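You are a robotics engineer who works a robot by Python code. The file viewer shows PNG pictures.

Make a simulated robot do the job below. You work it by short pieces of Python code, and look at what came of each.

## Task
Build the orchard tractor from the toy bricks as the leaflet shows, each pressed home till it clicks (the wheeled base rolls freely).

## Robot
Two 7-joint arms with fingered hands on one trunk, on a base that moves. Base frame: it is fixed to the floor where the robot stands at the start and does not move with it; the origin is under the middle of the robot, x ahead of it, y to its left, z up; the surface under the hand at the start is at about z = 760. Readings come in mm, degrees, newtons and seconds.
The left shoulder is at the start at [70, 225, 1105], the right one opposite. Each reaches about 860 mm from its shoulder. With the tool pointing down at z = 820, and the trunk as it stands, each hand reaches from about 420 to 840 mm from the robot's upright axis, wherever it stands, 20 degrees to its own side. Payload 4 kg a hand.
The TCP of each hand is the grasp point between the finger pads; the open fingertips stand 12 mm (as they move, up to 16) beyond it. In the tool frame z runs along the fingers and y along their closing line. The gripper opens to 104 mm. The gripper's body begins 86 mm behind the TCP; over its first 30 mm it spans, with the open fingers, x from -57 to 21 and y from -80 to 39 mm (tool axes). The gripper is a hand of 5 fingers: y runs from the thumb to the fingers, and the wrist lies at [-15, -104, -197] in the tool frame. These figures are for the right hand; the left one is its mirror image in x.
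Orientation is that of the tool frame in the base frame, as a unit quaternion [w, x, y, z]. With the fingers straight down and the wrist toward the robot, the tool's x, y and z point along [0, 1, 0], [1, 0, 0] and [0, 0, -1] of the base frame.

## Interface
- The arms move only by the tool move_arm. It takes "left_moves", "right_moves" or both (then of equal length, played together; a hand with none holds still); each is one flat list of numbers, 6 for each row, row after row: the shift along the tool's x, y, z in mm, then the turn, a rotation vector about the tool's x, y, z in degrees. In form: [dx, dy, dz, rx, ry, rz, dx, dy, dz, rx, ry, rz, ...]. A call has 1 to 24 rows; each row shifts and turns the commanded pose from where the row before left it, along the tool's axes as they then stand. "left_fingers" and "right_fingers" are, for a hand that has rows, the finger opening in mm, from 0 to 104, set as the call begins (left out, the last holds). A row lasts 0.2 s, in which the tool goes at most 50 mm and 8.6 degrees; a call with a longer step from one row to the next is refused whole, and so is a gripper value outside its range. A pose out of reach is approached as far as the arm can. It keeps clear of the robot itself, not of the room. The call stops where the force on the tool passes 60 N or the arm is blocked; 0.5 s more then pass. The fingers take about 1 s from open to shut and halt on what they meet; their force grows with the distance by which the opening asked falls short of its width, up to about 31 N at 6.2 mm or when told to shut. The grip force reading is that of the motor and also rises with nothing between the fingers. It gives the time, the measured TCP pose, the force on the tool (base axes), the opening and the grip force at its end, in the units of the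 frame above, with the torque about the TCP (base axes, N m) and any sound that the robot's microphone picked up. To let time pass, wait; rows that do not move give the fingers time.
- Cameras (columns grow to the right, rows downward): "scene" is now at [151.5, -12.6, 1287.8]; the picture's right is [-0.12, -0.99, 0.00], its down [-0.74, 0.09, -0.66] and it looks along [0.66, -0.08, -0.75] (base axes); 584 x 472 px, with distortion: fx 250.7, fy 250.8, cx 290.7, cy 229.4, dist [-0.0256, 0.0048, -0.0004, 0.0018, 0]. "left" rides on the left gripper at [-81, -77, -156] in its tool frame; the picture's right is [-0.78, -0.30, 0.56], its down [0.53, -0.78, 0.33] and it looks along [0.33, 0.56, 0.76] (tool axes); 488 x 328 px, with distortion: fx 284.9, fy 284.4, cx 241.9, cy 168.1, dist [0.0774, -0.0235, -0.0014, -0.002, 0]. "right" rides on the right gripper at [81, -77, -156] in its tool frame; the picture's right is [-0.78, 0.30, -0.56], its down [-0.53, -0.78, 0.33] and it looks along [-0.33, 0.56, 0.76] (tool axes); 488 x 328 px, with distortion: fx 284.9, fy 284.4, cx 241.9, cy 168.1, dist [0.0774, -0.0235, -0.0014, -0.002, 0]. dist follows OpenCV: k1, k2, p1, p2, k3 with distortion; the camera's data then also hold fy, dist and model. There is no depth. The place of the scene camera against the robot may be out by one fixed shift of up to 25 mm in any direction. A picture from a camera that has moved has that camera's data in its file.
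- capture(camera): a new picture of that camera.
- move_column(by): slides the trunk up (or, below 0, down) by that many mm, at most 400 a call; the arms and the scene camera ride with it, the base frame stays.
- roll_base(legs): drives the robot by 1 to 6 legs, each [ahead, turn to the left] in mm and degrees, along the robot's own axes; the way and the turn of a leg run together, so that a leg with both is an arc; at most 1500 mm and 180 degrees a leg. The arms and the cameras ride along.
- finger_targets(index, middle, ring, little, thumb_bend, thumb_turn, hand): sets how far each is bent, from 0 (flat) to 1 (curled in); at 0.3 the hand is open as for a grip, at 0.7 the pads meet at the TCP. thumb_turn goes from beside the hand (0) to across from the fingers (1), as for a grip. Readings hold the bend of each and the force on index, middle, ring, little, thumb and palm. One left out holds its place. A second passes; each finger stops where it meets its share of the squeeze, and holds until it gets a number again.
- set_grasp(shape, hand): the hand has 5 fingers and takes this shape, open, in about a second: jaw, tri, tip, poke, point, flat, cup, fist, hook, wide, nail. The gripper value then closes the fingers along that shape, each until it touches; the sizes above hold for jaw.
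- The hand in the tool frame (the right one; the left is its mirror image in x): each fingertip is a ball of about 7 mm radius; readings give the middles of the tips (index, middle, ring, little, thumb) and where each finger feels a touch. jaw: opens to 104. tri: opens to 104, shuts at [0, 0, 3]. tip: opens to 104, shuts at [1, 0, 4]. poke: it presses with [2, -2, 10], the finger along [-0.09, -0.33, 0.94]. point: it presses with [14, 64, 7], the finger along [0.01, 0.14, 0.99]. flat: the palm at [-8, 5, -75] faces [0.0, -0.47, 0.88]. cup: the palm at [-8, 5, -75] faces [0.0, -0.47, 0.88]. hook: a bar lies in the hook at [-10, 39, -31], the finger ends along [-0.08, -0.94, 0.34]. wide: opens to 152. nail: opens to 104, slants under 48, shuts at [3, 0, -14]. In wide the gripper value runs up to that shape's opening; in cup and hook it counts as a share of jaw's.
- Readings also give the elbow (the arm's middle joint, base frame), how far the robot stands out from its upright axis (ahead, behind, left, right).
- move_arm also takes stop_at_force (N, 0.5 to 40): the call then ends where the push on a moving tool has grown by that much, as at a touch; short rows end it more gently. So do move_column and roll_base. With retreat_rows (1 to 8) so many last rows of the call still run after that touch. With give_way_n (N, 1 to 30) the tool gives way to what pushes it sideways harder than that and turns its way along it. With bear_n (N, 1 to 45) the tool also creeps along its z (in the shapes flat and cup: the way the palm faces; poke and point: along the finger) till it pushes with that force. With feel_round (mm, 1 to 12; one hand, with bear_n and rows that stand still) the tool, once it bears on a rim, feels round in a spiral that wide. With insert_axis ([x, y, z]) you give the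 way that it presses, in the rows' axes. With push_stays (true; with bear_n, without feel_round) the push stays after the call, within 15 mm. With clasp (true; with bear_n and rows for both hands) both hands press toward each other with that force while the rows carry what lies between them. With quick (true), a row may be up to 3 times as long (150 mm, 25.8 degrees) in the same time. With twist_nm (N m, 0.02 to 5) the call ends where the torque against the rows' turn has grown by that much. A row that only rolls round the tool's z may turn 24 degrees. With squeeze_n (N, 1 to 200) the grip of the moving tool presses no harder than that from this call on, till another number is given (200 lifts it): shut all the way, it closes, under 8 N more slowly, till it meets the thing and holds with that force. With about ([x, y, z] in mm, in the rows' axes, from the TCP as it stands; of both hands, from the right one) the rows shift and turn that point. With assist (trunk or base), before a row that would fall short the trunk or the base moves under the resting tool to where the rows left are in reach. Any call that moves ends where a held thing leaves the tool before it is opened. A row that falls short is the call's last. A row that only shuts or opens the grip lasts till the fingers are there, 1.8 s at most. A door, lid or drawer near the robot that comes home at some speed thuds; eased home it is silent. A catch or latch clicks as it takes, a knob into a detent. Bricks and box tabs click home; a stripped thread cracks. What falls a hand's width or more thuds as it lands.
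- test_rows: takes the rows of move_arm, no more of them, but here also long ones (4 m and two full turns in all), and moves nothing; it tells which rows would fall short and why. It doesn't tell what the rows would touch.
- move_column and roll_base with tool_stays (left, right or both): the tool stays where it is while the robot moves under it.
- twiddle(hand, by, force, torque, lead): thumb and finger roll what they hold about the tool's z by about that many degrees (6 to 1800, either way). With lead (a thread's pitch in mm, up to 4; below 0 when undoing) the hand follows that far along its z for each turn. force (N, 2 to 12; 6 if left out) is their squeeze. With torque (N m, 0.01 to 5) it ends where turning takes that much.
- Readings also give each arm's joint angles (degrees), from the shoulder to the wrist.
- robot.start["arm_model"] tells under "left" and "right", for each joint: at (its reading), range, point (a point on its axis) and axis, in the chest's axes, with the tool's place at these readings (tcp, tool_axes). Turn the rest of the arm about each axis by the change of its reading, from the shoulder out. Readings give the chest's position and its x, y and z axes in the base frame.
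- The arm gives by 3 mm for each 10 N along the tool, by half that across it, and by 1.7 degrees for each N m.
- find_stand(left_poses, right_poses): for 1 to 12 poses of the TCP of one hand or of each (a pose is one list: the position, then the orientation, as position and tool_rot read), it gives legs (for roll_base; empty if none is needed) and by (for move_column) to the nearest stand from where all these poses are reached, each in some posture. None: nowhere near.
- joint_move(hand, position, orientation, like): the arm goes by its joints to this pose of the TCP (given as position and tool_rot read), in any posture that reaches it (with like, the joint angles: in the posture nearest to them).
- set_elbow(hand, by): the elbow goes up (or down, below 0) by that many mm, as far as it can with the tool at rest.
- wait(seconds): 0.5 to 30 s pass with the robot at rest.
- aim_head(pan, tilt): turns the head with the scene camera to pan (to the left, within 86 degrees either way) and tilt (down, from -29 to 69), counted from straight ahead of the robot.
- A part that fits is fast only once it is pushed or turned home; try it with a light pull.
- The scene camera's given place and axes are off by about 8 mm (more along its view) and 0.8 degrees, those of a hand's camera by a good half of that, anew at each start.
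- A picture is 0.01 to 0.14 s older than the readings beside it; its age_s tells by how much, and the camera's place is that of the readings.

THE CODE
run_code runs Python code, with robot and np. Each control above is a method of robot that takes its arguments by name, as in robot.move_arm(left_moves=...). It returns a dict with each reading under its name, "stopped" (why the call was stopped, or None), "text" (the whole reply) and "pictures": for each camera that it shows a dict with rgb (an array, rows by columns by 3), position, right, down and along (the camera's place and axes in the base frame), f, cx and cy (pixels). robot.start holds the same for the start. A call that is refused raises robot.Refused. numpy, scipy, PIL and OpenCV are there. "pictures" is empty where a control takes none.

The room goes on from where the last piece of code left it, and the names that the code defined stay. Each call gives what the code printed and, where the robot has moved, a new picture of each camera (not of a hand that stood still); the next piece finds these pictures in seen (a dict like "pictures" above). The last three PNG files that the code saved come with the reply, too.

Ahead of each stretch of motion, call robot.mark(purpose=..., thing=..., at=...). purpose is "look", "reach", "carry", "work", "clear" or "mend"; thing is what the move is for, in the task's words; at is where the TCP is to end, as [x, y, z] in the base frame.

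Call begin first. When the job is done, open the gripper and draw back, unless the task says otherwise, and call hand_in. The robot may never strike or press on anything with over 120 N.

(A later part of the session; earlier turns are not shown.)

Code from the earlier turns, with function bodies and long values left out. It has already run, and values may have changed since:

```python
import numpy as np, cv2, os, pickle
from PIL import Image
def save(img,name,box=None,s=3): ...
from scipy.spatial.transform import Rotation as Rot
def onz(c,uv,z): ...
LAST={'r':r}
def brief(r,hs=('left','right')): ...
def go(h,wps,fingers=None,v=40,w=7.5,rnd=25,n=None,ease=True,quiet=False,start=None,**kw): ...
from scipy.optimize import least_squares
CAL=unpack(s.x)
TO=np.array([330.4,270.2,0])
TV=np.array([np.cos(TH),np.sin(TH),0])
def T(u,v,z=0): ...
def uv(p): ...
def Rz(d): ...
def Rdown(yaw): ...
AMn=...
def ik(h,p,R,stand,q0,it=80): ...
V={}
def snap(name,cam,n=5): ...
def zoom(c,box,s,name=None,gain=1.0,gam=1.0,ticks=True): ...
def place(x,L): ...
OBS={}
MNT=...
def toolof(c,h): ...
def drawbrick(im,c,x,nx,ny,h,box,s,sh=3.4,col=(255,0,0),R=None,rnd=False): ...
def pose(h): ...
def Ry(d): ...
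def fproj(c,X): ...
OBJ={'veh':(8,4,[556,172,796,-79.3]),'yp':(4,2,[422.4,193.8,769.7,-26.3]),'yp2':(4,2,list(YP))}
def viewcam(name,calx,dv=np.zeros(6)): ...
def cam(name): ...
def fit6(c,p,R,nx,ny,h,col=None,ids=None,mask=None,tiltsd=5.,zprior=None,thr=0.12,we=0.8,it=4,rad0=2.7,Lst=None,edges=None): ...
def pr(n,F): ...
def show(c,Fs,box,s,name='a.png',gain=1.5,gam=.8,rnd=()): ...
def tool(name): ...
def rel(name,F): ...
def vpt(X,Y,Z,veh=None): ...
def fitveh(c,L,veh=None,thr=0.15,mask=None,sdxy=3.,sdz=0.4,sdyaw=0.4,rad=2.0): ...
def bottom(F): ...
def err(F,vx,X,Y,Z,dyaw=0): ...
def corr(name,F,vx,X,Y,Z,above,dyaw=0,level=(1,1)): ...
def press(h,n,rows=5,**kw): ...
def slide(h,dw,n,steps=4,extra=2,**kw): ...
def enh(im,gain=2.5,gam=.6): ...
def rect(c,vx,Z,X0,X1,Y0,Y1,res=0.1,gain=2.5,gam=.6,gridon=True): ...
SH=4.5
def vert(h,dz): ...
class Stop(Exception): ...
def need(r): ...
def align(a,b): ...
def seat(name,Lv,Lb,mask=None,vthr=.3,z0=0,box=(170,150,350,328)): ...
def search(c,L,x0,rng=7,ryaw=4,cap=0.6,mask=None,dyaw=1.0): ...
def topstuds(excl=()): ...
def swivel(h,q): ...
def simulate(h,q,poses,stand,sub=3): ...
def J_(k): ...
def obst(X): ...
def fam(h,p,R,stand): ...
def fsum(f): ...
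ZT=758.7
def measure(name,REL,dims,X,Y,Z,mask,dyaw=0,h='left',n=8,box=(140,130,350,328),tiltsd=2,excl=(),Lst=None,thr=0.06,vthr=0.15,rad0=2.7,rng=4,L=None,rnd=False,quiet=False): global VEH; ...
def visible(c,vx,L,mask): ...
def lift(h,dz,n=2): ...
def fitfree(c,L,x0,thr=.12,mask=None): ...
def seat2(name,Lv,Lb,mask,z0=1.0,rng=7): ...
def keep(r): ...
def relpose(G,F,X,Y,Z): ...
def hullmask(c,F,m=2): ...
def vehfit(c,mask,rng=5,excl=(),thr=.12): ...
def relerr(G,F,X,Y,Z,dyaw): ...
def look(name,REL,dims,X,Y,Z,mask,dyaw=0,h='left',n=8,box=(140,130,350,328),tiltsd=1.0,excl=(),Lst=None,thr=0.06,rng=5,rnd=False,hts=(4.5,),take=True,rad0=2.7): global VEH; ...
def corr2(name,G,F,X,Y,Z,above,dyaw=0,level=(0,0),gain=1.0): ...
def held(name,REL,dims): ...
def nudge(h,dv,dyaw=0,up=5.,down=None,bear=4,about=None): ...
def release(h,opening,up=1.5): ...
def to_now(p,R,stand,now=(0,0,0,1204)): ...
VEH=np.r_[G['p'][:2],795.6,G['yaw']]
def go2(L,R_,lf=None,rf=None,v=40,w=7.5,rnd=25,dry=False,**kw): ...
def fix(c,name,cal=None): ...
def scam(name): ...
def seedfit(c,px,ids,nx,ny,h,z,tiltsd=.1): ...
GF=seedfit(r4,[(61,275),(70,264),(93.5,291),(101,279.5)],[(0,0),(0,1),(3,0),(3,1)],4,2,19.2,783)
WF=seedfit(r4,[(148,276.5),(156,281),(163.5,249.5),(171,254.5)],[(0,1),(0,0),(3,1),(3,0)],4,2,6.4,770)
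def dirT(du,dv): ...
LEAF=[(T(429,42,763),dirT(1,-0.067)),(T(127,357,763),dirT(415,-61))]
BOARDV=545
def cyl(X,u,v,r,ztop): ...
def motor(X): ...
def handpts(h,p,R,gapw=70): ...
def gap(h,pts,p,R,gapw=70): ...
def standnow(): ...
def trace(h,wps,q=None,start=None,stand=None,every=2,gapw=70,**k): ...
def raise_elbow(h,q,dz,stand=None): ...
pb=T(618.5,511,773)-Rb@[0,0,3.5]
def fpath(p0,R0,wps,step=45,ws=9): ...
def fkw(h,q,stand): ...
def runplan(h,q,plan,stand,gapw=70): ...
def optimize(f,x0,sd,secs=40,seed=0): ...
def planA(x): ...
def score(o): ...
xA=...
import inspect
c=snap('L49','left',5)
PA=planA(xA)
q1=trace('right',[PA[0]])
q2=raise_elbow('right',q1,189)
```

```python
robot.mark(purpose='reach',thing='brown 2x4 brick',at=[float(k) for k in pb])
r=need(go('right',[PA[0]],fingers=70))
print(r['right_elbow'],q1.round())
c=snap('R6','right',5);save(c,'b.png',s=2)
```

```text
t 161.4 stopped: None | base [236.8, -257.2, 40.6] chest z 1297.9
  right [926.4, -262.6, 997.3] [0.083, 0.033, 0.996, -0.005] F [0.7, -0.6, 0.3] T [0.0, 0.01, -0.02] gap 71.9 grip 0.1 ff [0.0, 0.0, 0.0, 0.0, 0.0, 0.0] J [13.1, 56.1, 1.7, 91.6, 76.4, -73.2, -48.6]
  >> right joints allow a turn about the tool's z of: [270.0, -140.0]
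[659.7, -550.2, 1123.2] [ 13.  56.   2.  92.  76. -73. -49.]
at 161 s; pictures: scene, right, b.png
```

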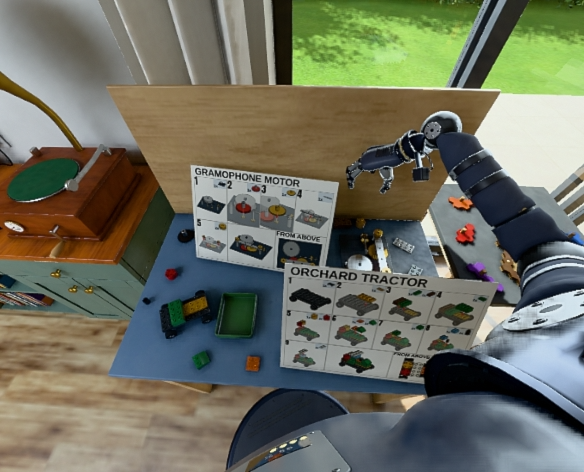

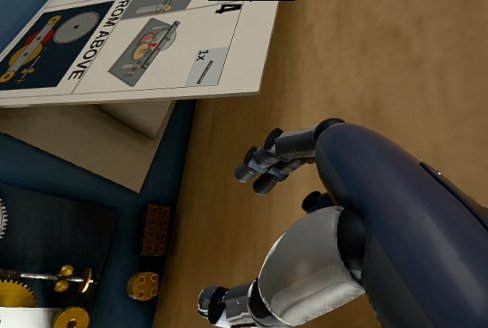

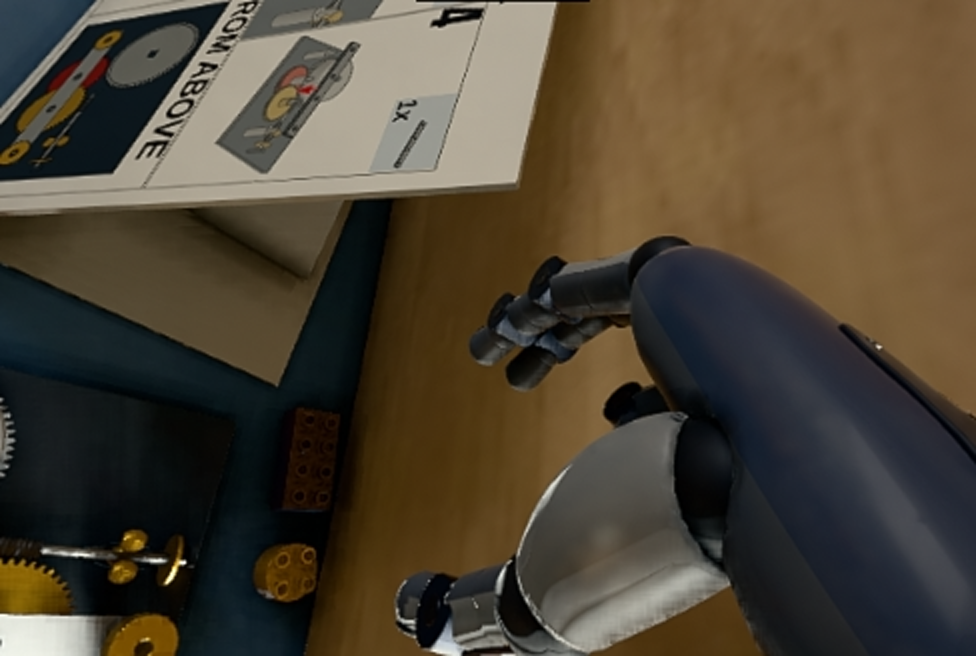

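```python
c=cam('R6');box=(110,185,200,310)
zoom(c,box,8,'a.png',gain=3.5,gam=.6)
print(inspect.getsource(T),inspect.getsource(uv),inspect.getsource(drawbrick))
```

```text
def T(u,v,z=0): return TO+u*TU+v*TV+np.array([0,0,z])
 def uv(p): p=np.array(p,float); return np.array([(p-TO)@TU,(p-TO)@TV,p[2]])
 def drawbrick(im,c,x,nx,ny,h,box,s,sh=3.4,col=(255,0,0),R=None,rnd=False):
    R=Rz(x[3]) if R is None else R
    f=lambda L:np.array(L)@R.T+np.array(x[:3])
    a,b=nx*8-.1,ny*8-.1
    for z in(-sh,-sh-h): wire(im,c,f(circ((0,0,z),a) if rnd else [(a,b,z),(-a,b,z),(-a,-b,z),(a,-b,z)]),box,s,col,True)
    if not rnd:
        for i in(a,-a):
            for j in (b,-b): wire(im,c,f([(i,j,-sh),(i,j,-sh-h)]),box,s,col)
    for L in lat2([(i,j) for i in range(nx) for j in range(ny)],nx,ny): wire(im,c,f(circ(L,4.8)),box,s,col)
at 161 s; pictures: a.png
```

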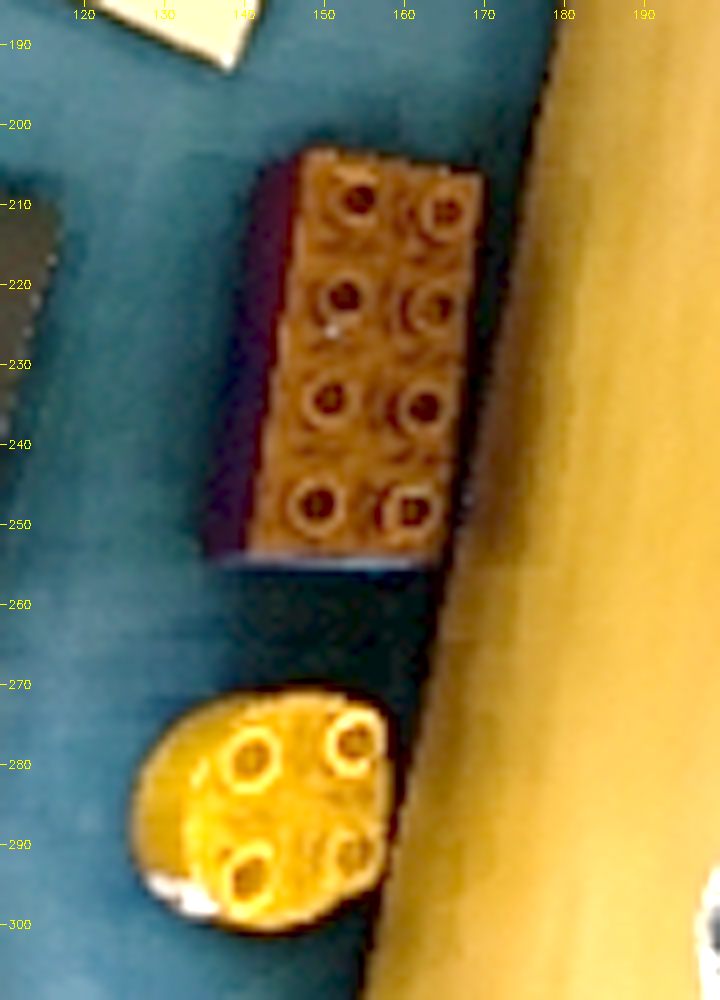

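```python
zs=ZT+19.2+SH;print(ZT,zs)
BR=seedfit(c,[(154.3,209.3),(152.6,221.7),(150.8,234.4),(149.2,247.5),(165.5,211),(162.7,235.6),(161.2,248.3)],[(0,0),(1,0),(2,0),(3,0),(0,1),(2,1),(3,1)],4,2,19.2,zs);pr('brown',BR);print(uv(BR['p']))
YR=seedfit(c,[(141,279.6),(140.5,294),(153.9,277.5),(153.8,291.6)],[(0,0),(1,0),(0,1),(1,1)],2,2,19.2,zs);pr('yr',YR);print(uv(YR['p']))
show(c,[BR,YR],box,8,'a.png',gain=3.5,gam=.6,rnd=(1,))
print([uv(p).round(1) for p in onz(c,[(178.7,186),(169,232),(154.5,308),(138.5,193),(117,212)],ZT)])
```

```text
758.7 782.4000000000001
brown p [ 970.29 -218.77  783.43] yaw -71.26 tilt [-0. -0.] studs 8 edge 0 rms 0.17 sd [0.66 0.47 1.51 0.1  0.1  0.45]
[619.13 515.01 783.43]
yr p [ 988.6  -283.76  782.44] yaw -62.89 tilt [-0. -0.] studs 4 edge 0 rms 0.11 sd [0.72 0.23 1.44 0.1  0.1  0.84]
[686.57 518.4  782.44]
[array([544.6, 545.7, 758.7]), array([615.2, 544.9, 758.7]), array([711.3, 546.5, 758.7]), array([573.3, 488.4, 758.7]), array([605.1, 468. , 758.7])]
at 161 s; pictures: a.png
```

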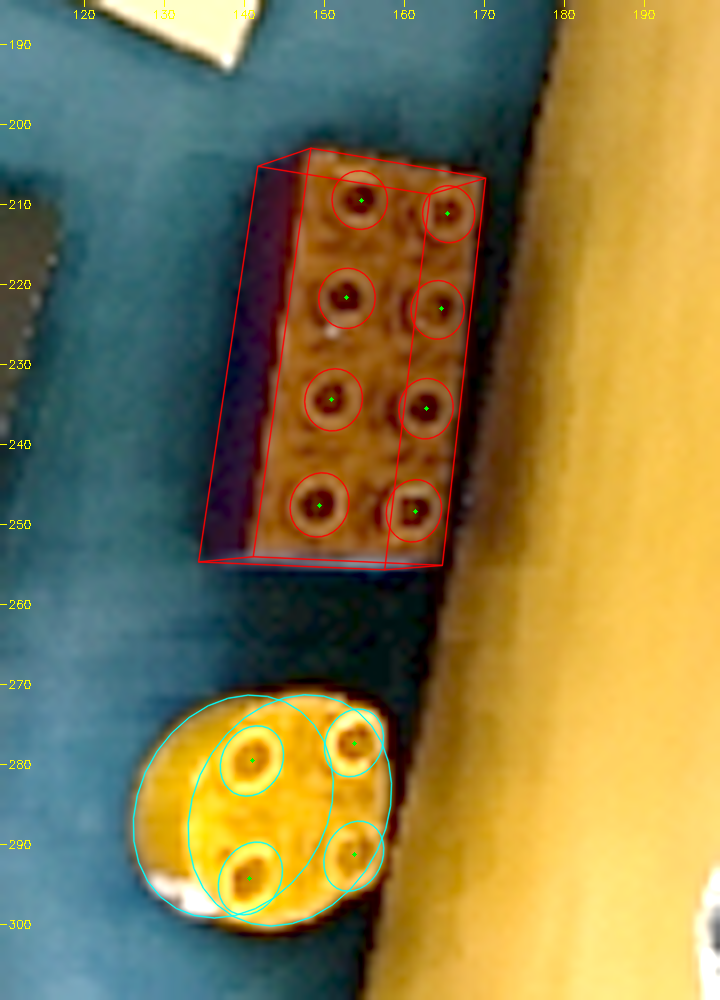

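```python
st=standnow();yb=108.7
Rb=Rdown(yb)@Ry(-27);pb=T(619.3,511.5,773)-Rb@[0,0,3.5];pre=pb+[0,0,40]-TV*12
PA=planA(xA);qn=np.array(LAST['r']['right_joint angles'])
o=runplan('right',qn,PA[1:],st);print(o)
Rb2=Rdown(yb)@Ry(-6);pb2=T(619.3,488,777)
o2=runplan('right',o[4],[(pb-TV*26,Rb),(pb2,Rb2)],st);print(o2)
qg=o2[4]
pV=vpt(-48,0,14);RV=Rdown(VEH[3]+90)@Ry(-6);print(pV,uv(pV),AMn['right'][3])
def planB(x): return [(T(*x[:3]),Rdown(x[3])@Ry(x[4])),(T(*x[5:8]),Rdown(x[8])@Ry(x[9])),(T(*x[10:13]),Rdown(x[13])@Ry(x[14])),(pV+[0,0,50],RV),(pV,RV)]
x0=[630,470,880,100,-15, 630,380,1075,90,0, 300,200,1060,60,0]
print(runplan('right',qg,planB(x0),st))
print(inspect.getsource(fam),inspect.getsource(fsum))
```

```text
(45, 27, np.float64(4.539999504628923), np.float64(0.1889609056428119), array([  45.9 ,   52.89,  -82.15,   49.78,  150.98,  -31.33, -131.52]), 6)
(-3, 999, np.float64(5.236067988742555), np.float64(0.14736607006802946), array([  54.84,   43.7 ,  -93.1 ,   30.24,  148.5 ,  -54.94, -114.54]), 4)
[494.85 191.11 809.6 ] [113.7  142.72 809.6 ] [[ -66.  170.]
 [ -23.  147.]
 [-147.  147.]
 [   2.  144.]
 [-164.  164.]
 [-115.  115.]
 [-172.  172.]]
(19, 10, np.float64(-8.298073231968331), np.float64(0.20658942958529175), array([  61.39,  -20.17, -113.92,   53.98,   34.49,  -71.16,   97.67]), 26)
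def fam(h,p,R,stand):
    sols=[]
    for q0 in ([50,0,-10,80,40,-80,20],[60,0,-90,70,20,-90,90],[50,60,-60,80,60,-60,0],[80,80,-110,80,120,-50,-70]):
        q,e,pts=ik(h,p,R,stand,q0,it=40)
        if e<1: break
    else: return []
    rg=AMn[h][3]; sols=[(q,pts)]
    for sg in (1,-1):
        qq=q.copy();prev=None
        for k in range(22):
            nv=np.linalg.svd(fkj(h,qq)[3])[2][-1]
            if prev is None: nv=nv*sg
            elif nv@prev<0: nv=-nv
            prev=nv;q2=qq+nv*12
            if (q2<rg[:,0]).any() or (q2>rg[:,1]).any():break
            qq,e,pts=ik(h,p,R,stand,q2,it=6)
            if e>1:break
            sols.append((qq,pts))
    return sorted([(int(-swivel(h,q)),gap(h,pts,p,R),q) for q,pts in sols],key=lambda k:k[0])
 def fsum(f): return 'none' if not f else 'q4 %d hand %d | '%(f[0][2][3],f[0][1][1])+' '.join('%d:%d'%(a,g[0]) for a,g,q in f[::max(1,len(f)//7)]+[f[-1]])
at 161 s; pictures: none, as the robot has not moved
```

```python
for roll in (18,21,24,27):
    R_=Rdown(yb)@Ry(-roll);p_=T(619.3,512,773)-R_@[0,0,3.5];H,rad=handpts('right',p_,R_,70);g=BOARDV-(H-TO)@TV-rad
    print(roll,'board gaps',g.round().astype(int),fsum(fam('right',p_,R_,st)))
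for roll in (21,27):
    RV=Rdown(VEH[3]+90)@Ry(-roll);f=fam('right',pV,RV,st)
    for a,g,q in f[::2]:print(roll,a,g,q.round().astype(int))
print(uv(fkw('right',qn,st)[2][1]))
```

```text
18 board gaps [121 104  37  21  20  46  27  53  32  23  31  35   9  -2   3   3  59   7  40   9  38  22  22] q4 38 hand -2 | -125:15 -89:15 -53:11 -17:-20 18:-21 52:6 82:15 108:15 114:15
21 board gaps [127 111  37  21  20  47  28  55  35  24  34  39  11   0   6   8  62  13  45  16  43  30  32] q4 43 hand 0 | -133:25 -97:25 -61:14 -26:-27 10:-36 45:-12 76:25 102:25 113:25
24 board gaps [133 118  37  22  20  48  30  57  37  25  36  43  13   3   9  12  65  18  50  22  49  38  42] q4 46 hand 3 | -133:35 -96:35 -61:5 -25:-38 11:-47 46:-21 77:25 102:35 113:35
27 board gaps [139 125  37  22  20  49  31  59  40  26  39  47  15   6  13  17  68  23  54  28  55  46  52] q4 49 hand 6 | -114:45 -77:28 -42:-30 -6:-48 30:-43 63:-4 90:43 112:45 112:45
[ 660.22  -42.15 1298.  ]
at 161 s; pictures: none, as the robot has not moved
```

```python
def fam2(h,p,R,stand,n=40,seed=0):
    rs=np.random.RandomState(seed);rg=AMn[h][3];out=[]
    for k in range(n):
        q,e,pts=ik(h,p,R,stand,rg[:,0]+(rg[:,1]-rg[:,0])*(.1+.8*rs.rand(7)),it=60)
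        if e<1:out.append((int(-swivel(h,q)),gap(h,pts,p,R),q.round().astype(int),int(np.min(np.minimum(q-rg[:,0],rg[:,1]-q)))))
    return sorted(out,key=lambda k:k[0])
for roll in (0,12,25):
    RV=Rdown(VEH[3]+90)@Ry(-roll);w=pV+RV@[-15,-104,-197];print('roll',roll,'wrist dist',np.linalg.norm(w-fkw('right',qn,st)[2][1]))
    for s in fam2('right',pV,RV,st):print('  ',s)
```

```text
roll 0 wrist dist 575.1112008484239
   (0, (103, 170, 478), array([ 21, -23, -47,  60, -30, -69,  58]), 0)
   (0, (103, 170, 478), array([ 21, -23, -47,  60, -30, -69,  58]), 0)
   (0, (103, 170, 478), array([  21,  -23,  -47,   60,  150,   69, -122]), 0)
   (0, (103, 170, 478), array([ 21, -23, -47,  60, -30, -69,  58]), 0)
   (0, (103, 170, 478), array([  21,  -23,  -47,   60,  150,   69, -122]), 0)
   (0, (103, 170, 478), array([ 21, -23, -47,  60, -30, -69,  58]), 0)
   (0, (103, 170, 478), array([ 21, -23, -47,  60, -30, -69,  58]), 0)
   (0, (103, 170, 478), array([ 21, -23, -47,  60, -30, -69,  58]), 0)
   (0, (103, 170, 478), array([ 21, -23, -47,  60, -30, -69,  58]), 0)
   (0, (103, 170, 478), array([ 21, -23, -47,  60, -30, -69,  58]), 0)
   (0, (103, 170, 478), array([ 21, -23, -47,  60, -30, -69,  58]), 0)
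   (1, (102, 170, 478), array([ 21, -23, -48,  60, -29, -69,  58]), 0)
   (15, (80, 170, 478), array([ 27, -19, -58,  60, -19, -72,  65]), 4)
   (20, (73, 170, 478), array([  29,  -17,  -62,   60,  164,   73, -112]), 0)
   (20, (73, 170, 478), array([  29,  -17,  -62,   60,  164,   73, -112]), 0)
   (20, (73, 170, 478), array([  29,  -17,  -62,   60,  164,   73, -113]), 0)
   (40, (47, 170, 478), array([ 38, -14, -76,  60,  -2, -74,  78]), 9)
   (46, (41, 170, 478), array([ 41, -13, -81,  60,   2, -74,  81]), 9)
   (67, (40, 170, 478), array([  52,  -13,  -97,   60, -163,   72,  -88]), 1)
   (67, (40, 170, 478), array([ 52, -13, -97,  60,  17, -72,  92]), 9)
   (69, (42, 170, 478), array([  53,  -13,  -99,   60, -161,   72,  -87]), 2)
   (84, (61, 170, 478), array([  60,  -15, -110,   60, -151,   69,  -79]), 7)
roll 12 wrist dist 604.2703228370033
   (38, (84, 172, 488), array([ 40, -23, -76,  47,  -6, -79,  72]), 0)
   (38, (84, 172, 488), array([ 39, -23, -76,  47,  -6, -79,  72]), 0)
   (38, (84, 172, 488), array([ 40, -23, -76,  47,  -6, -79,  72]), 0)
   (38, (84, 172, 488), array([ 39, -23, -76,  47,  -6, -79,  72]), 0)
   (38, (84, 172, 488), array([ 39, -23, -76,  47,  -6, -79,  72]), 0)
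   (38, (84, 172, 488), array([ 39, -23, -76,  47,  -6, -79,  72]), 0)
   (38, (84, 172, 488), array([ 40, -23, -76,  47,  -6, -79,  72]), 0)
   (38, (84, 172, 488), array([ 40, -23, -76,  47,  -6, -79,  72]), 0)
   (38, (84, 172, 488), array([ 40, -23, -76,  47,  -6, -79,  72]), 0)
   (38, (84, 172, 488), array([ 40, -23, -76,  47,  -5, -79,  72]), 0)
   (38, (84, 172, 488), array([ 40, -23, -76,  47,  -6, -79,  72]), 0)
   (38, (84, 172, 488), array([ 40, -23, -76,  47,  -6, -79,  72]), 0)
   (39, (83, 172, 488), array([ 40, -23, -77,  47,  -5, -79,  73]), 0)
   (46, (79, 172, 488), array([ 43, -23, -82,  47,   1, -79,  75]), 0)
   (64, (75, 172, 488), array([  50,  -22,  -96,   47, -164,   78,  -97]), 0)
   (70, (78, 172, 488), array([  53,  -23, -101,   47, -159,   78,  -95]), 0)
   (72, (79, 172, 488), array([  54,  -23, -102,   47,   23,  -77,   86]), 0)
   (74, (81, 172, 488), array([  54,  -23, -104,   47, -155,   77,  -93]), 0)
roll 25 wrist dist 640.8844054895224
at 161 s; pictures: none, as the robot has not moved
```

```python
yb2=100;Rb1=Rdown(yb2)@Ry(-27);Rb2=Rdown(yb2)@Ry(-6)
cb2=T(624,488,773.5);pb2=cb2-Rb2@[0,0,3.5];pb1=T(624,484.5,773)-Rb1@[0,0,3.5]
o2=runplan('right',o[4],[(pb1,Rb1),(pb2,Rb2)],st);print(o2);qg=o2[4]
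H,rad=handpts('right',pb2,Rb2,72);print((obst(H)-rad).round(),(motor(H)-rad).round())
RV=Rdown(VEH[3]+90)@Ry(-6)
def planB(x): return [(T(*x[:3]),Rdown(x[3])@Ry(x[4])),(T(*x[5:8]),Rdown(x[8])@Ry(x[9])),(T(*x[10:13]),Rdown(x[13])@Ry(x[14])),(pV+[0,0,50],RV),(pV,RV)]
qg2=runplan('right',qg,[(pb2+[0,0,25]-TV*8,Rdown(yb2)@Ry(-10))],st);print(qg2);qg2=qg2[4]
x0=[630,470,880,100,-15, 630,380,1075,90,0, 300,200,1060,60,0]
xB=optimize(lambda x:score(runplan('right',qg2,planB(x),st)),x0,np.array([15,15,30,8,6, 40,40,30,12,10, 40,40,30,12,10.]),secs=60)
print(xB.round(),runplan('right',qg2,planB(xB),st))
```

```text
(13, 999, np.float64(12.477483177389644), np.float64(0.19634773638121236), array([  55.41,   48.71,  -96.57,   40.19,  151.52,  -44.59, -107.28]), 4)
[110. 109.  55.  38.  50.  58.  38.  61.  39.  50.  52.  49.  23.   8.  14.   5.  64.  10.  44.  14.  43.  24.  20.] [ 78.  98.  86.  92.  18.  93.  98.  89.  96.  10.  17.  35.  79.  92.  78. 108.  81.  83.  67.  80.  61.  77. 105.]
(35, 999, np.float64(15.894032456868672), np.float64(0.0770588118739794), array([  58.37,   56.73,  -98.74,   55.95,  148.11,  -35.29, -103.98]), 1)
tries 383 best 55.094786640946545
[ 638.  473.  844.   99.  -17.  699.  301. 1073.   88.   -8.  305.  214. 1074.   74.    1.] (67, 38, np.float64(-7.043567739278217), np.float64(0.13935929349900816), array([  58.93,  -19.25, -109.66,   53.98,   30.21,  -72.58,   95.32]), 26)
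at 161 s; pictures: none, as the robot has not moved
```

```python
qq=trace('right',planB(xB),q=qg2,every=1)
```

```text
0 [630. 477. 821.] q [  60   62 -100   64  146  -30 -103] e 0 sw 115 elbow [ 839.  221. 1209.] (49, 25, 16)
1 [641. 463. 856.] q [  66   70 -104   77  140  -24  -97] e 0 sw 116 elbow [ 872.  204. 1239.] (76, 41, 31)
2 [650. 440. 887.] q [  73   76 -109   86  131  -23  -86] e 0 sw 115 elbow [ 896.  187. 1263.] (98, 42, 53)
3 [658. 417. 918.] q [  80   82 -113   95  121  -25  -74] e 0 sw 113 elbow [ 919.  163. 1279.] (120, 39, 85)
4 [666. 394. 949.] q [  84   88 -112  102  112  -29  -64] e 0 sw 109 elbow [ 940.  135. 1288.] (141, 48, 120)
5 [674. 370. 980.] q [  87   95 -110  109  107  -34  -56] e 0 sw 104 elbow [ 957.  104. 1292.] (154, 67, 154)
6 [ 683.  347. 1011.] q [  89  101 -106  115  104  -40  -51] e 0 sw 100 elbow [ 970.   74. 1293.] (166, 95, 179)
7 [ 691.  324. 1042.] q [  90  106 -102  120  104  -46  -47] e 0 sw 96 elbow [ 979.   44. 1294.] (181, 125, 208)
8 [ 688.  300. 1071.] q [ 91 110 -97 125 103 -51 -41] e 0 sw 92 elbow [ 984.   24. 1294.] (198, 116, 236)
9 [ 650.  290. 1073.] q [ 90 106 -96 130  97 -49 -28] e 0 sw 92 elbow [ 979.   46. 1295.] (200, 104, 239)
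10 [ 611.  281. 1073.] q [ 90 100 -96 133  89 -48 -15] e 0 sw 92 elbow [ 969.   75. 1296.] (200, 93, 245)
11 [ 572.  273. 1074.] q [ 90  94 -96 136  81 -48  -1] e 0 sw 92 elbow [ 954.  110. 1296.] (199, 82, 257)
12 [ 534.  264. 1074.] q [ 90  86 -96 137  74 -50  12] e 0 sw 92 elbow [ 931.  147. 1296.] (197, 72, 266)
13 [ 495.  256. 1074.] q [ 89  78 -96 137  68 -52  24] e 0 sw 92 elbow [ 902.  184. 1295.] (195, 63, 277)
14 [ 456.  247. 1074.] q [ 89  70 -95 136  63 -55  35] e 0 sw 92 elbow [ 865.  217. 1294.] (194, 55, 292)
15 [ 417.  239. 1074.] q [ 89  61 -95 134  60 -58  43] e 0 sw 91 elbow [ 824.  245. 1292.] (193, 48, 312)
16 [ 378.  230. 1074.] q [ 88  53 -94 131  58 -61  50] e 0 sw 91 elbow [ 781.  266. 1290.] (193, 47, 335)
17 [ 340.  222. 1074.] q [ 88  45 -93 127  56 -64  56] e 0 sw 91 elbow [ 737.  279. 1288.] (193, 69, 362)
18 [ 302.  213. 1068.] q [ 87  37 -93 123  54 -66  61] e 0 sw 90 elbow [ 693.  286. 1282.] (188, 98, 385)
19 [ 275.  203. 1041.] q [ 84  29 -95 119  47 -70  69] e 0 sw 89 elbow [ 651.  287. 1265.] (166, 117, 394)
20 [ 249.  194. 1012.] q [ 81  22 -97 114  42 -74  76] e 0 sw 88 elbow [ 611.  281. 1245.] (144, 141, 404)
21 [224. 184. 983.] q [ 78  15 -98 108  38 -77  82] e 0 sw 87 elbow [ 574.  269. 1226.] (123, 160, 418)
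22 [198. 174. 955.] q [  74    8 -100  101   35  -80   86] e 0 sw 86 elbow [ 538.  251. 1206.] (105, 178, 436)
23 [173. 165. 926.] q [  71    1 -101   92   33  -81   89] e 0 sw 84 elbow [ 505.  228. 1188.] (90, 200, 452)
24 [147. 155. 897.] q [  68   -6 -102   81   32  -82   92] e 0 sw 82 elbow [ 474.  199. 1170.] (79, 196, 467)
25 [122. 146. 867.] q [  64  -13 -104   68   31  -81   93] e 0 sw 81 elbow [ 444.  163. 1154.] (76, 191, 483)
26 [114. 143. 829.] q [  60  -18 -106   58   29  -76   94] e 0 sw 80 elbow [ 433.  136. 1137.] (70, 178, 485)
27 [114. 143. 810.] q [  57  -19 -107   54   28  -73   94] e 0 sw 80 elbow [ 431.  126. 1128.] (68, 172, 483)
min gaps (arm, hand, motor) [49 25 16] max err 0.3
at 161 s; pictures: none, as the robot has not moved
```

```python
r=need(keep(robot.set_elbow(hand='right',by=189)));brief(r,('right',));print(r['right_elbow'])
q3=trace('right',[PA[2],(pre,Rb),(pb,Rb)],every=1)
```

```text
t 164.4 stopped: None | base [236.8, -257.2, 40.6] chest z 1297.7
  right [925.6, -262.7, 997.2] [0.082, 0.034, 0.996, -0.003] F [0.0, -0.2, -0.1] T [-0.01, 0.0, 0.0] gap 72.0 grip 0.0 ff [0.1, 0.1, 0.0, 0.0, 0.0, 0.0] J [93.2, 81.0, -111.9, 91.8, 112.4, -37.6, -51.7]
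[699.3, -583.3, 1295.0]
0 [647. 464. 979.] q [  91   80 -113   91  112  -33  -54] e 0 sw 106 elbow [ 909.  176. 1291.] (80, 24, 145)
1 [638. 471. 941.] q [  86   76 -114   90  113  -24  -60] e 0 sw 111 elbow [ 896.  189. 1282.] (85, 28, 110)
2 [629. 479. 903.] q [  79   73 -114   87  115  -15  -68] e 0 sw 114 elbow [ 882.  202. 1268.] (89, 28, 79)
3 [623. 487. 866.] q [  64   69 -101   80  129  -15  -90] e 0 sw 113 elbow [ 870.  206. 1235.] (83, 24, 59)
4 [621. 494. 832.] q [  51   64  -86   69  140  -23 -113] e 0 sw 108 elbow [ 854.  205. 1196.] (66, 20, 42)
5 [619. 504. 795.] q [  45   57  -80   57  145  -30 -125] e 0 sw 105 elbow [ 828.  208. 1161.] (51, 12, 31)
6 [619. 510. 776.] q [  44   53  -77   50  146  -32 -129] e 0 sw 103 elbow [ 811.  209. 1145.] (45, 6, 21)
min gaps (arm, hand, motor) [45  6 21] max err 0.1
at 164 s; pictures: scene
```

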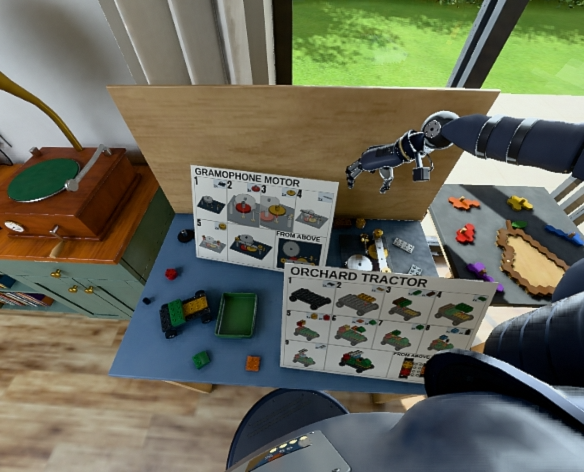

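```python
r=need(go('right',[PA[2],(pre,Rb)],v=35))
print(r['right_elbow'],r['right_fingertips'])
c=snap('R7','right',6);save(enh(c['rgb'],2.2,.7),'b.png',s=2)
```

```text
t 166.9 stopped: None | base [236.8, -257.2, 40.6] chest z 1298.6
  right [953.7, -221.7, 816.3] [0.23, -0.159, 0.959, 0.038] F [-1.0, -1.1, 0.1] T [0.01, -0.04, 0.0] gap 72.0 grip 0.0 ff [0.0, 0.0, 0.0, 0.0, 0.1, 0.0] J [46.4, 60.2, -80.0, 63.1, 140.3, -27.9, -119.5]
  >> right joints allow a turn about the tool's z of: [360.0, -180.0]
[717.8, -507.3, 1176.4] [[8.9, 41.2, 4.3], [-8.4, 41.7, 4.6], [-25.5, -6.4, -55.5], [-34.8, -8.7, -61.7], [0.6, -43.5, 3.0]]
at 167 s; pictures: scene, right, b.png
```

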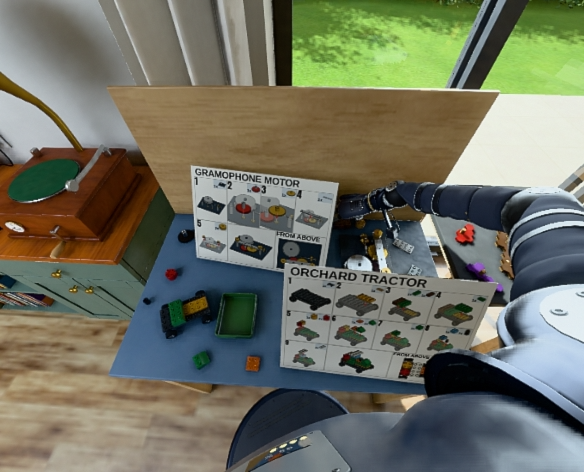

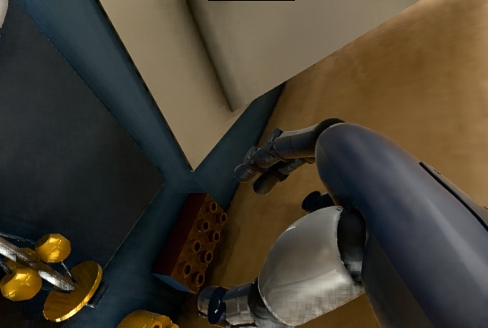

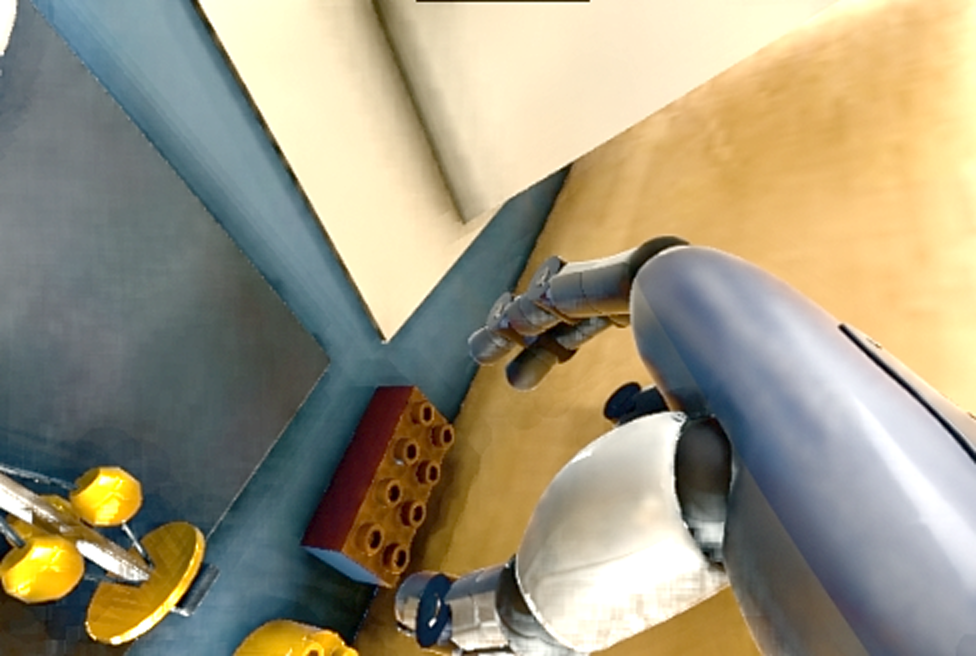

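```python
c=cam('R7');box=(130,160,300,328)
B2=fit6(c,BR['p'],BR['R'],4,2,19.2,tiltsd=.2,zprior=(zs+.5,1.0),thr=.05,rad0=3.5);pr('brown',B2);print(uv(B2['p']))
im=show(c,[B2],box,6,None,gain=2.5,gam=.7)
p,R=tool('R7')
for t in V['R7'][2]['right_fingertips']:
    X=p+R@t;u=fproj(c,X);d=np.linalg.norm(X-c['position'])
    cv2.circle(im,tuple(np.round((u-box[:2]+.5)*6).astype(int).tolist()),int(7/d*285*6),(0,255,0),1)
Image.fromarray(im).save('a.png')
print([uv(k).round(1) for k in onz(c,[(193,171),(164.5,183),(104,270)],ZT+3)])
print(OBJ,[k for k in OBS])
```

```text
brown p [ 969.5  -218.57  785.51] yaw -71.18 tilt [-0.01  0.03] studs 8 edge 0 rms 0.07 sd [0.51 0.45 0.53 0.19 0.19 0.29]
[618.75 514.28 785.51]
[array([571.3, 488.3, 761.7]), array([599.4, 472.3, 761.7]), array([666.1, 472.7, 761.7])]
{'veh': (8, 4, [556, 172, 796, -79.3]), 'yp': (4, 2, [422.4, 193.8, 769.7, -26.3]), 'yp2': (4, 2, [np.float64(420.10288642831875), np.float64(196.89486404337026), np.float64(769.8), np.float64(-25.140051278338834)])} [('L2', 'veh'), ('L1', 'veh'), ('L0', 'veh'), ('L2', 'yp'), ('L3', 'yp'), ('L3', 'veh'), ('L4', 'yp'), ('L4', 'veh'), ('L5', 'yp'), ('L6', 'yp'), ('L9', 'veh'), ('L9', 'yp2'), ('L8', 'yp2'), ('L8', 'veh'), ('L10', 'veh'), ('L11', 'veh'), ('L10', 'yp2')]
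at 167 s; pictures: a.png
```

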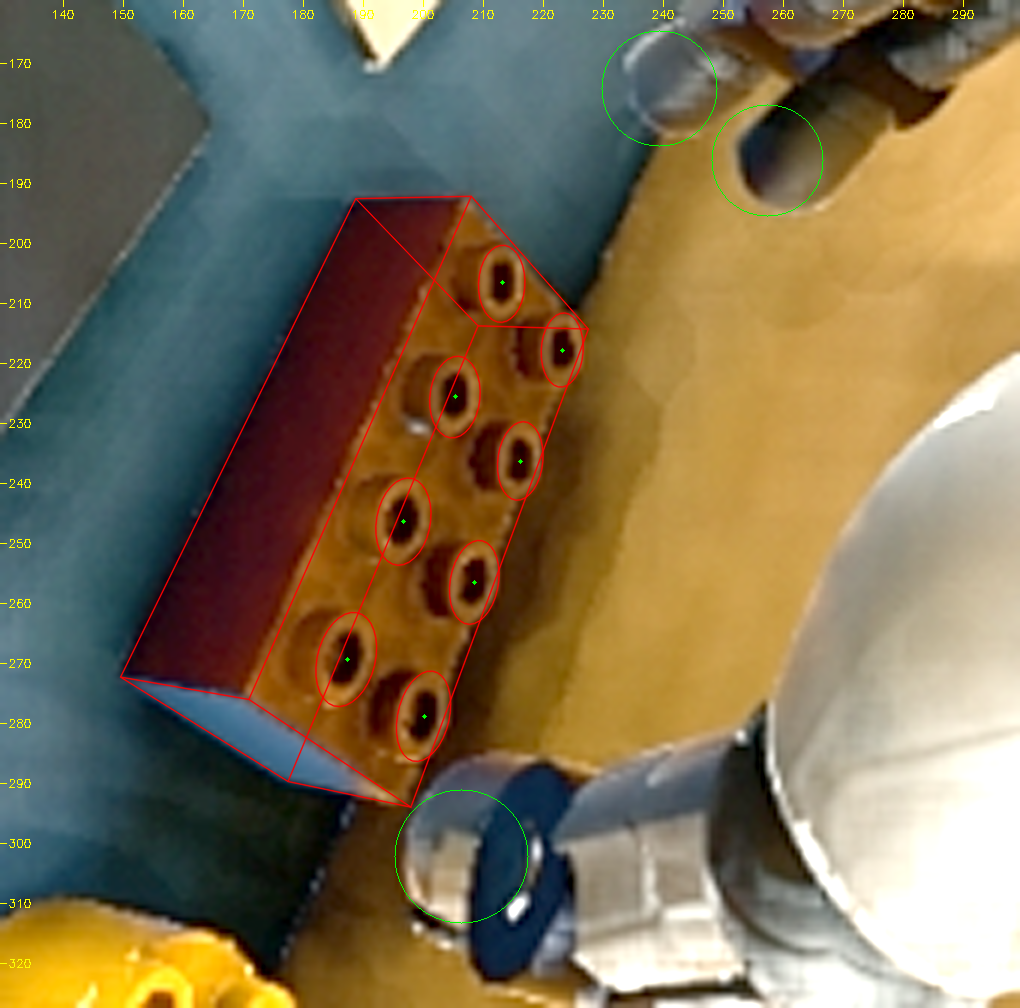

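```python
def tipover(name,box,s=6,gain=2.5):
    c=cam(name);h=V[name][1];im=zoom(c,box,s,gain=gain,gam=.7);p,R=tool(name)
    for t in V[name][2][h+'_fingertips']:
        X=p+R@t;u=fproj(c,X);d=np.linalg.norm(X-c['position']);print(np.round(t,1),u.round(1))
        cv2.circle(im,tuple(np.round((u-box[:2]+.5)*s).astype(int).tolist()),int(7/d*285*s),(0,255,0),1)
    return im
for k in V:
    if k[0]=='L':print(k,V[k][2]['left_shape'],V[k][2]['left_finger_gap'],end='; ')
Image.fromarray(tipover('L49',(170,140,300,328))).save('a.png')
Image.fromarray(tipover('R7',(188,140,318,328),gain=2)).save('b.png')
```

```text
L0 jaw 103.9; L1 tri 102.4; L2 tri 79.4; L3 tri 79.4; L4 tri 79.3; L5 tri 55.6; L6 tri 49.0; L7 tri 56.3; L8 tri 49.1; L9 nail 43.5; L10 nail 43.5; L11 nail 25.9; L12 nail 25.3; L13 nail 25.3; L14 nail 26.1; L15 nail 25.7; L16 nail 25.1; L17 nail 27.6; L18 poke 0.1; L19 poke 0.1; L20 poke 0.1; L21 poke 0.1; L22 poke 0.1; L23 tri 43.1; L24 tri 25.7; L25 tri 25.7; L26 tri 25.9; L27 tri 26.2; L28 tri 25.4; L29 tri 26.1; L30 tri 43.9; L31 tri 0.0; L32 tri 0.0; L33 tri 0.0; L34 tri 0.0; L35 tri 23.7; L36 tri 23.5; L37 tri 23.4; L38 tri 23.4; L39 tri 24.2; L40 tri 43.0; L41 tri 0.0; L42 tri 0.0; L43 tri 43.7; L44 tri 78.1; L45 tri 56.2; L46 tri 78.4; L47 tri 78.4; L48 tri 78.4; L49 tri 78.4; [-9.6 46.5  3.9] [234.1 161.6]
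[ 8.9 45.6  3.7] [216.3 175.2]
[ 25.1  -7.6 -55.5] [149.8 234.8]
[ 35.8  -8.2 -62.1] [125.9 243.6]
[ -0.1 -47.9   2.6] [266.4 292.4]
[ 8.9 41.2  4.3] [239.3 174.2]
[-8.4 41.7  4.6] [257.4 186.2]
[-25.5  -6.4 -55.5] [330.4 246.4]
[-34.8  -8.7 -61.7] [353.  257.9]
[  0.6 -43.5   3. ] [206.3 302.2]
at 167 s; pictures: a.png, b.png
```

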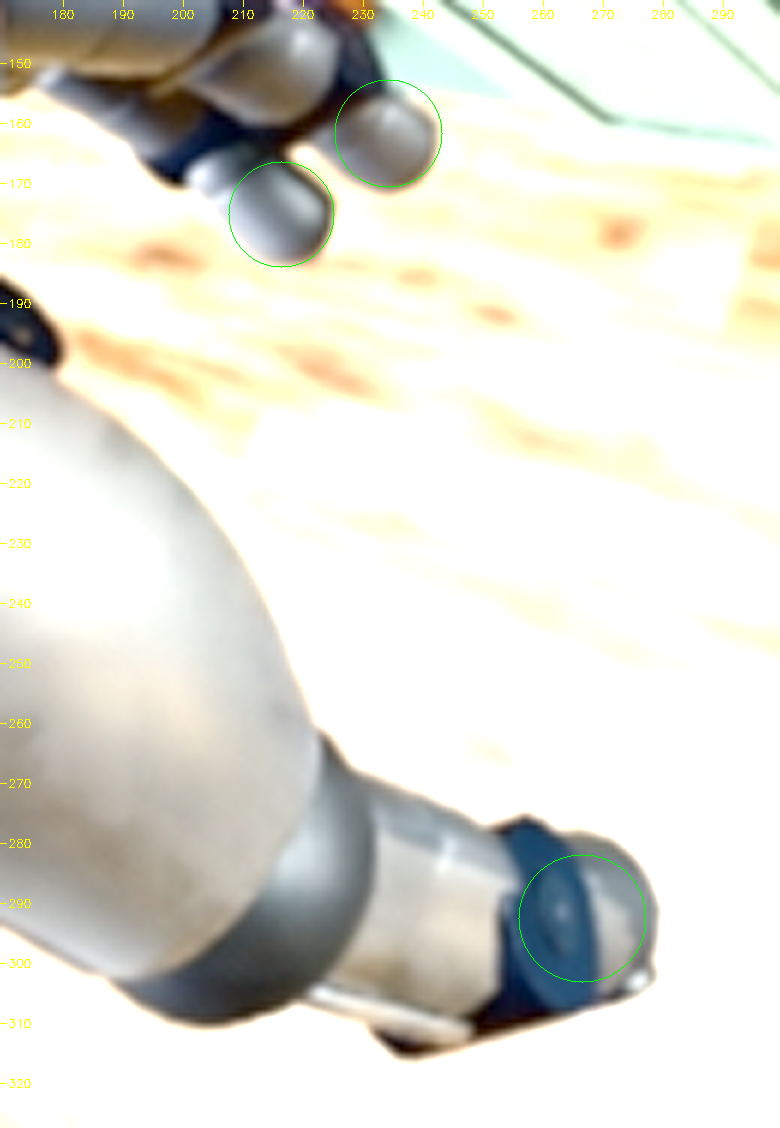

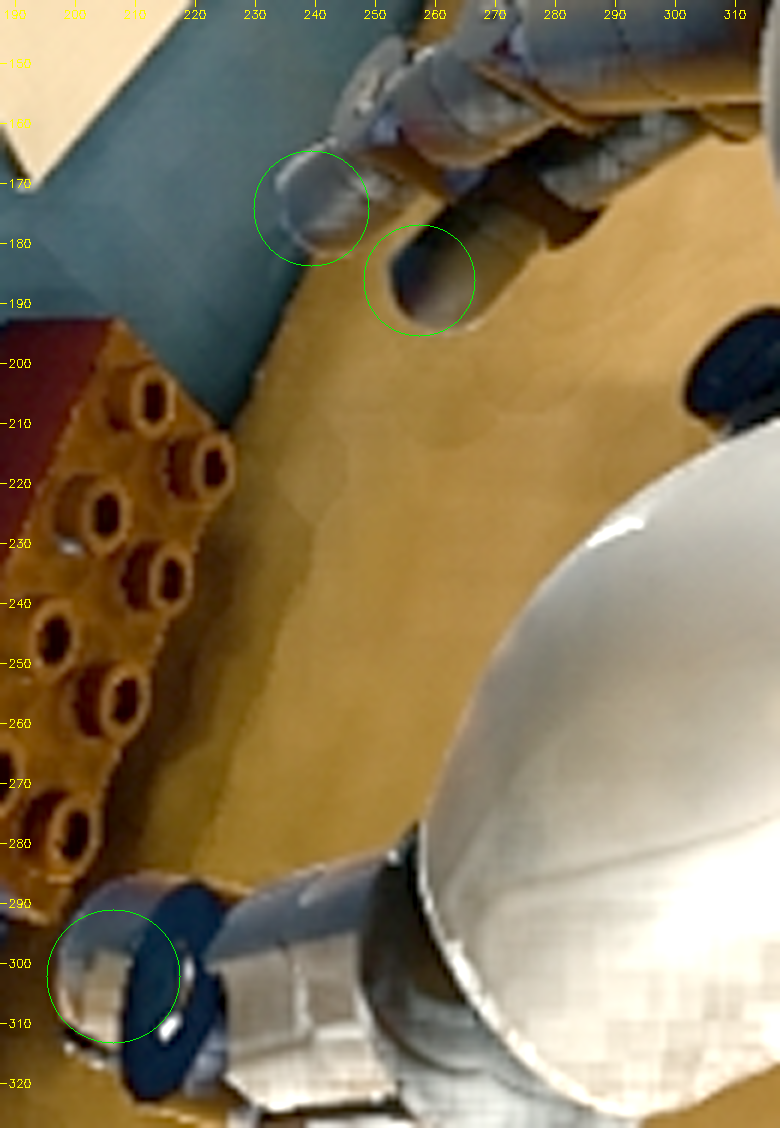

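```python
def BA2(h,obs,objs,tips,prior,psd,zt=(759.3,.7)):
    """obs: list of (view,obj,Ls,Us); objs: name->(x0,height over table or None); tips: (view,tool point,pixel,sd)"""
    views=sorted({o[0] for o in obs}|{t[0] for t in tips});names=sorted(objs)
    base={v:viewcam(v,np.zeros(6)) for v in views};tools={v:toolof(base[v],h) for v in views}
    x0=np.r_[prior,zt[0],np.concatenate([objs[o][0] for o in names]),np.zeros(6*len(views))];off=7+4*len(names)
    def f(x):
        out=[];cams={};tl={}
        for i,v in enumerate(views):
            dv=x[off+6*i:off+6*i+6];p,R=tools[v];p=p+dv[:3];R=Rot.from_rotvec(np.radians(dv[3:])).as_matrix()@R;tl[v]=(p,R)
            d=dict(base[v]);d['position']=p+R@MNT[h][0];d['right'],d['down'],d['along']=MNT[h][1]@R.T;cams[v]=fix(d,h,{h:x[:6]})
            out.append(dv/[.45,.45,.45,.08,.08,.08])
        for v,o,Ls,Us in obs:
            j=names.index(o);out.append(((fproj(cams[v],place(x[7+4*j:11+4*j],Ls))-Us)/0.2).ravel())
        for j,o in enumerate(names):
            if objs[o][1] is not None:out.append([(x[9+4*j]-x[6]-objs[o][1])/.2])
        for v,t,u,sd in tips:out.append((fproj(cams[v],tl[v][0]+tl[v][1]@t)-u)/sd)
        out.append((x[:6]-prior)/psd);out.append([(x[6]-zt[0])/zt[1]])
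        return np.concatenate(out)
    s=least_squares(f,x0,loss='soft_l1');sd=np.sqrt(np.diag(np.linalg.inv(s.jac.T@s.jac)))
    print('cost %.1f'%s.cost,len(s.fun),'cal',s.x[:6],'sd',sd[:6],'table',s.x[6]);res={o:s.x[7+4*j:11+4*j] for j,o in enumerate(names)}
    for o in names:print(o,res[o],uv(res[o][:3]))
    print('tips res',s.fun[-7-2*len(tips):-7].round(1));return s.x[:6],res
xof=lambda F:np.r_[F['p'],F['yaw']]
obsR=[('R6','brown',BR['Ls'],BR['Us']),('R6','yr',YR['Ls'],YR['Us']),('R7','brown',B2['Ls'],B2['Us'])]
for v in('R3','R4','R5'):
    c=cam(v)
    for n,F0,dims in(('gf',GF,(4,2,19.2)),('wf',WF,(4,2,6.4)),('brown',BR,(4,2,19.2)),('yr',YR,(2,2,19.2))):
        try:
            F=fit6(c,F0['p'],F0['R'],*dims,tiltsd=.1,zprior=(F0['p'][2],1.5),thr=.05,rad0=3.2);print(v,n,end=' ');pr('',F)
            if F['ns']>=4 and F['rs']<.3 and v!='R4':obsR.append((v,n,F['Ls'],F['Us']))
        except Exception as e:print(v,n,'fail',e)
objsR={'brown':(xof(BR),23.7),'yr':(xof(YR),23.7),'gf':(xof(GF),23.7),'wf':(xof(WF),10.9)}
ft=V['R7'][2]['right_fingertips']
tipsR=[('R7',np.array(ft[0]),np.array([242.8,172.8]),.8),('R7',np.array(ft[1]),np.array([261.3,186]),.8),('R7',np.array(ft[4]),np.array([210.3,300.5]),1.2)]
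calR,resR=BA2('right',obsR,objsR,tipsR,np.zeros(6),np.array([3,3,5,.4,.4,.4]))
```

```text
R3 gf  p [ 818.91 -464.2   784.29] yaw -22.56 tilt [-0.01  0.  ] studs 1 edge 0 rms 0.00 sd [26.58 30.49  1.5   0.1   0.1  91.48]
R3 wf fail index 23 is out of bounds for axis 0 with size 23
R3 brown  p [ 972.35 -220.79  783.41] yaw -69.67 tilt [-0. -0.] studs 2 edge 0 rms 0.04 sd [2.56 1.04 1.5  0.1  0.1  3.54]
R3 yr fail index 23 is out of bounds for axis 1 with size 23
R4 gf  p [ 819.57 -462.48  785.26] yaw -21.76 tilt [-0.01 -0.  ] studs 8 edge 0 rms 0.15 sd [0.34 0.14 1.7  0.1  0.1  0.33]
R4 wf  p [ 933.89 -435.46  769.56] yaw 68.02 tilt [-0.  0.] studs 7 edge 0 rms 0.20 sd [0.64 0.24 1.47 0.1  0.1  0.58]
R4 brown  p [ 970.22 -217.41  783.23] yaw -71.23 tilt [-0. -0.] studs 7 edge 0 rms 0.16 sd [0.78 0.86 1.47 0.1  0.1  0.68]
R4 yr  p [ 988.43 -282.3   782.37] yaw -62.58 tilt [-0. -0.] studs 2 edge 0 rms 0.10 sd [0.91 0.86 1.5  0.1  0.1  3.01]
R5 gf  p [ 819.56 -462.5   785.27] yaw -21.78 tilt [-0.01  0.  ] studs 8 edge 0 rms 0.15 sd [0.34 0.14 1.71 0.1  0.1  0.33]
R5 wf  p [ 933.8  -435.52  769.73] yaw 67.63 tilt [0. 0.] studs 8 edge 0 rms 0.17 sd [0.62 0.21 1.42 0.1  0.1  0.52]
R5 brown  p [ 970.21 -217.43  783.26] yaw -71.23 tilt [-0. -0.] studs 7 edge 0 rms 0.16 sd [0.78 0.86 1.46 0.1  0.1  0.67]
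R5 yr  p [ 988.41 -282.31  782.36] yaw -62.62 tilt [-0. -0.] studs 2 edge 0 rms 0.11 sd [0.91 0.86 1.5  0.1  0.1  3.01]
cost 21.4 121 cal [-1.03 -3.02  6.98  0.31  0.69  0.05] sd [0.68 0.92 1.3  0.19 0.14 0.26] table 759.541004836741
brown [ 969.15 -220.11  783.25  -71.44] [620.18 513.6  783.25]
gf [ 818.62 -463.48  783.26  -21.97] [823.94 312.68 783.26]
wf [ 931.93 -437.13  770.43   67.4 ] [823.47 429.01 770.43]
yr [ 986.68 -284.96  783.24  -63.11] [687.3  516.25 783.24]
tips res [-0.   0.3 -0.6 -1.2  0.8  0.5]
at 167 s; pictures: none, as the robot has not moved
```

```python
CAL['right']=calR;xb=resR['brown'];yb=xb[3]+180
Rb=Rdown(yb)@Ry(-27);ctr=np.r_[xb[:2],773.3]+Rz(yb)@[1.7,2.0,0];print(uv(ctr))
pb=ctr-Rb@[0,0,4.0]
r=need(go('right',[(pb+[0,0,22]-TV*3,Rb),(pb,Rb)],v=12,rnd=8,stop_at_force=6))
print(pb,pose('right')[0]);c=snap('R8','right',6);Image.fromarray(tipover('R8',(150,140,318,328),gain=2.5)).save('b.png')
```

```text
[618.68 511.44 773.3 ]
t 169.0 stopped: None | base [236.8, -257.2, 40.6] chest z 1296.9
  right [966.7, -222.2, 776.4] [0.23, -0.159, 0.959, 0.038] F [0.3, -0.3, 0.7] T [-0.02, 0.0, -0.01] gap 72.0 grip 0.1 ff [0.0, 0.1, 0.0, 0.0, 0.0, 0.1] J [41.1, 52.9, -71.8, 50.5, 140.3, -33.1, -126.3]
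  >> right joints allow a turn about the tool's z of: [360.0, -120.0]
[ 964.99 -219.71  776.86] [ 965.79 -222.75  775.9 ]
[ 8.9 41.2  4.3] [242.8 173.1]
[-8.4 41.7  4.6] [260.8 185. ]
[-25.5  -6.4 -55.5] [336.1 245.1]
[-34.8  -8.7 -61.7] [358.9 256.5]
[  0.6 -43.5   3. ] [211.3 301.1]
at 169 s; pictures: scene, right, b.png
```

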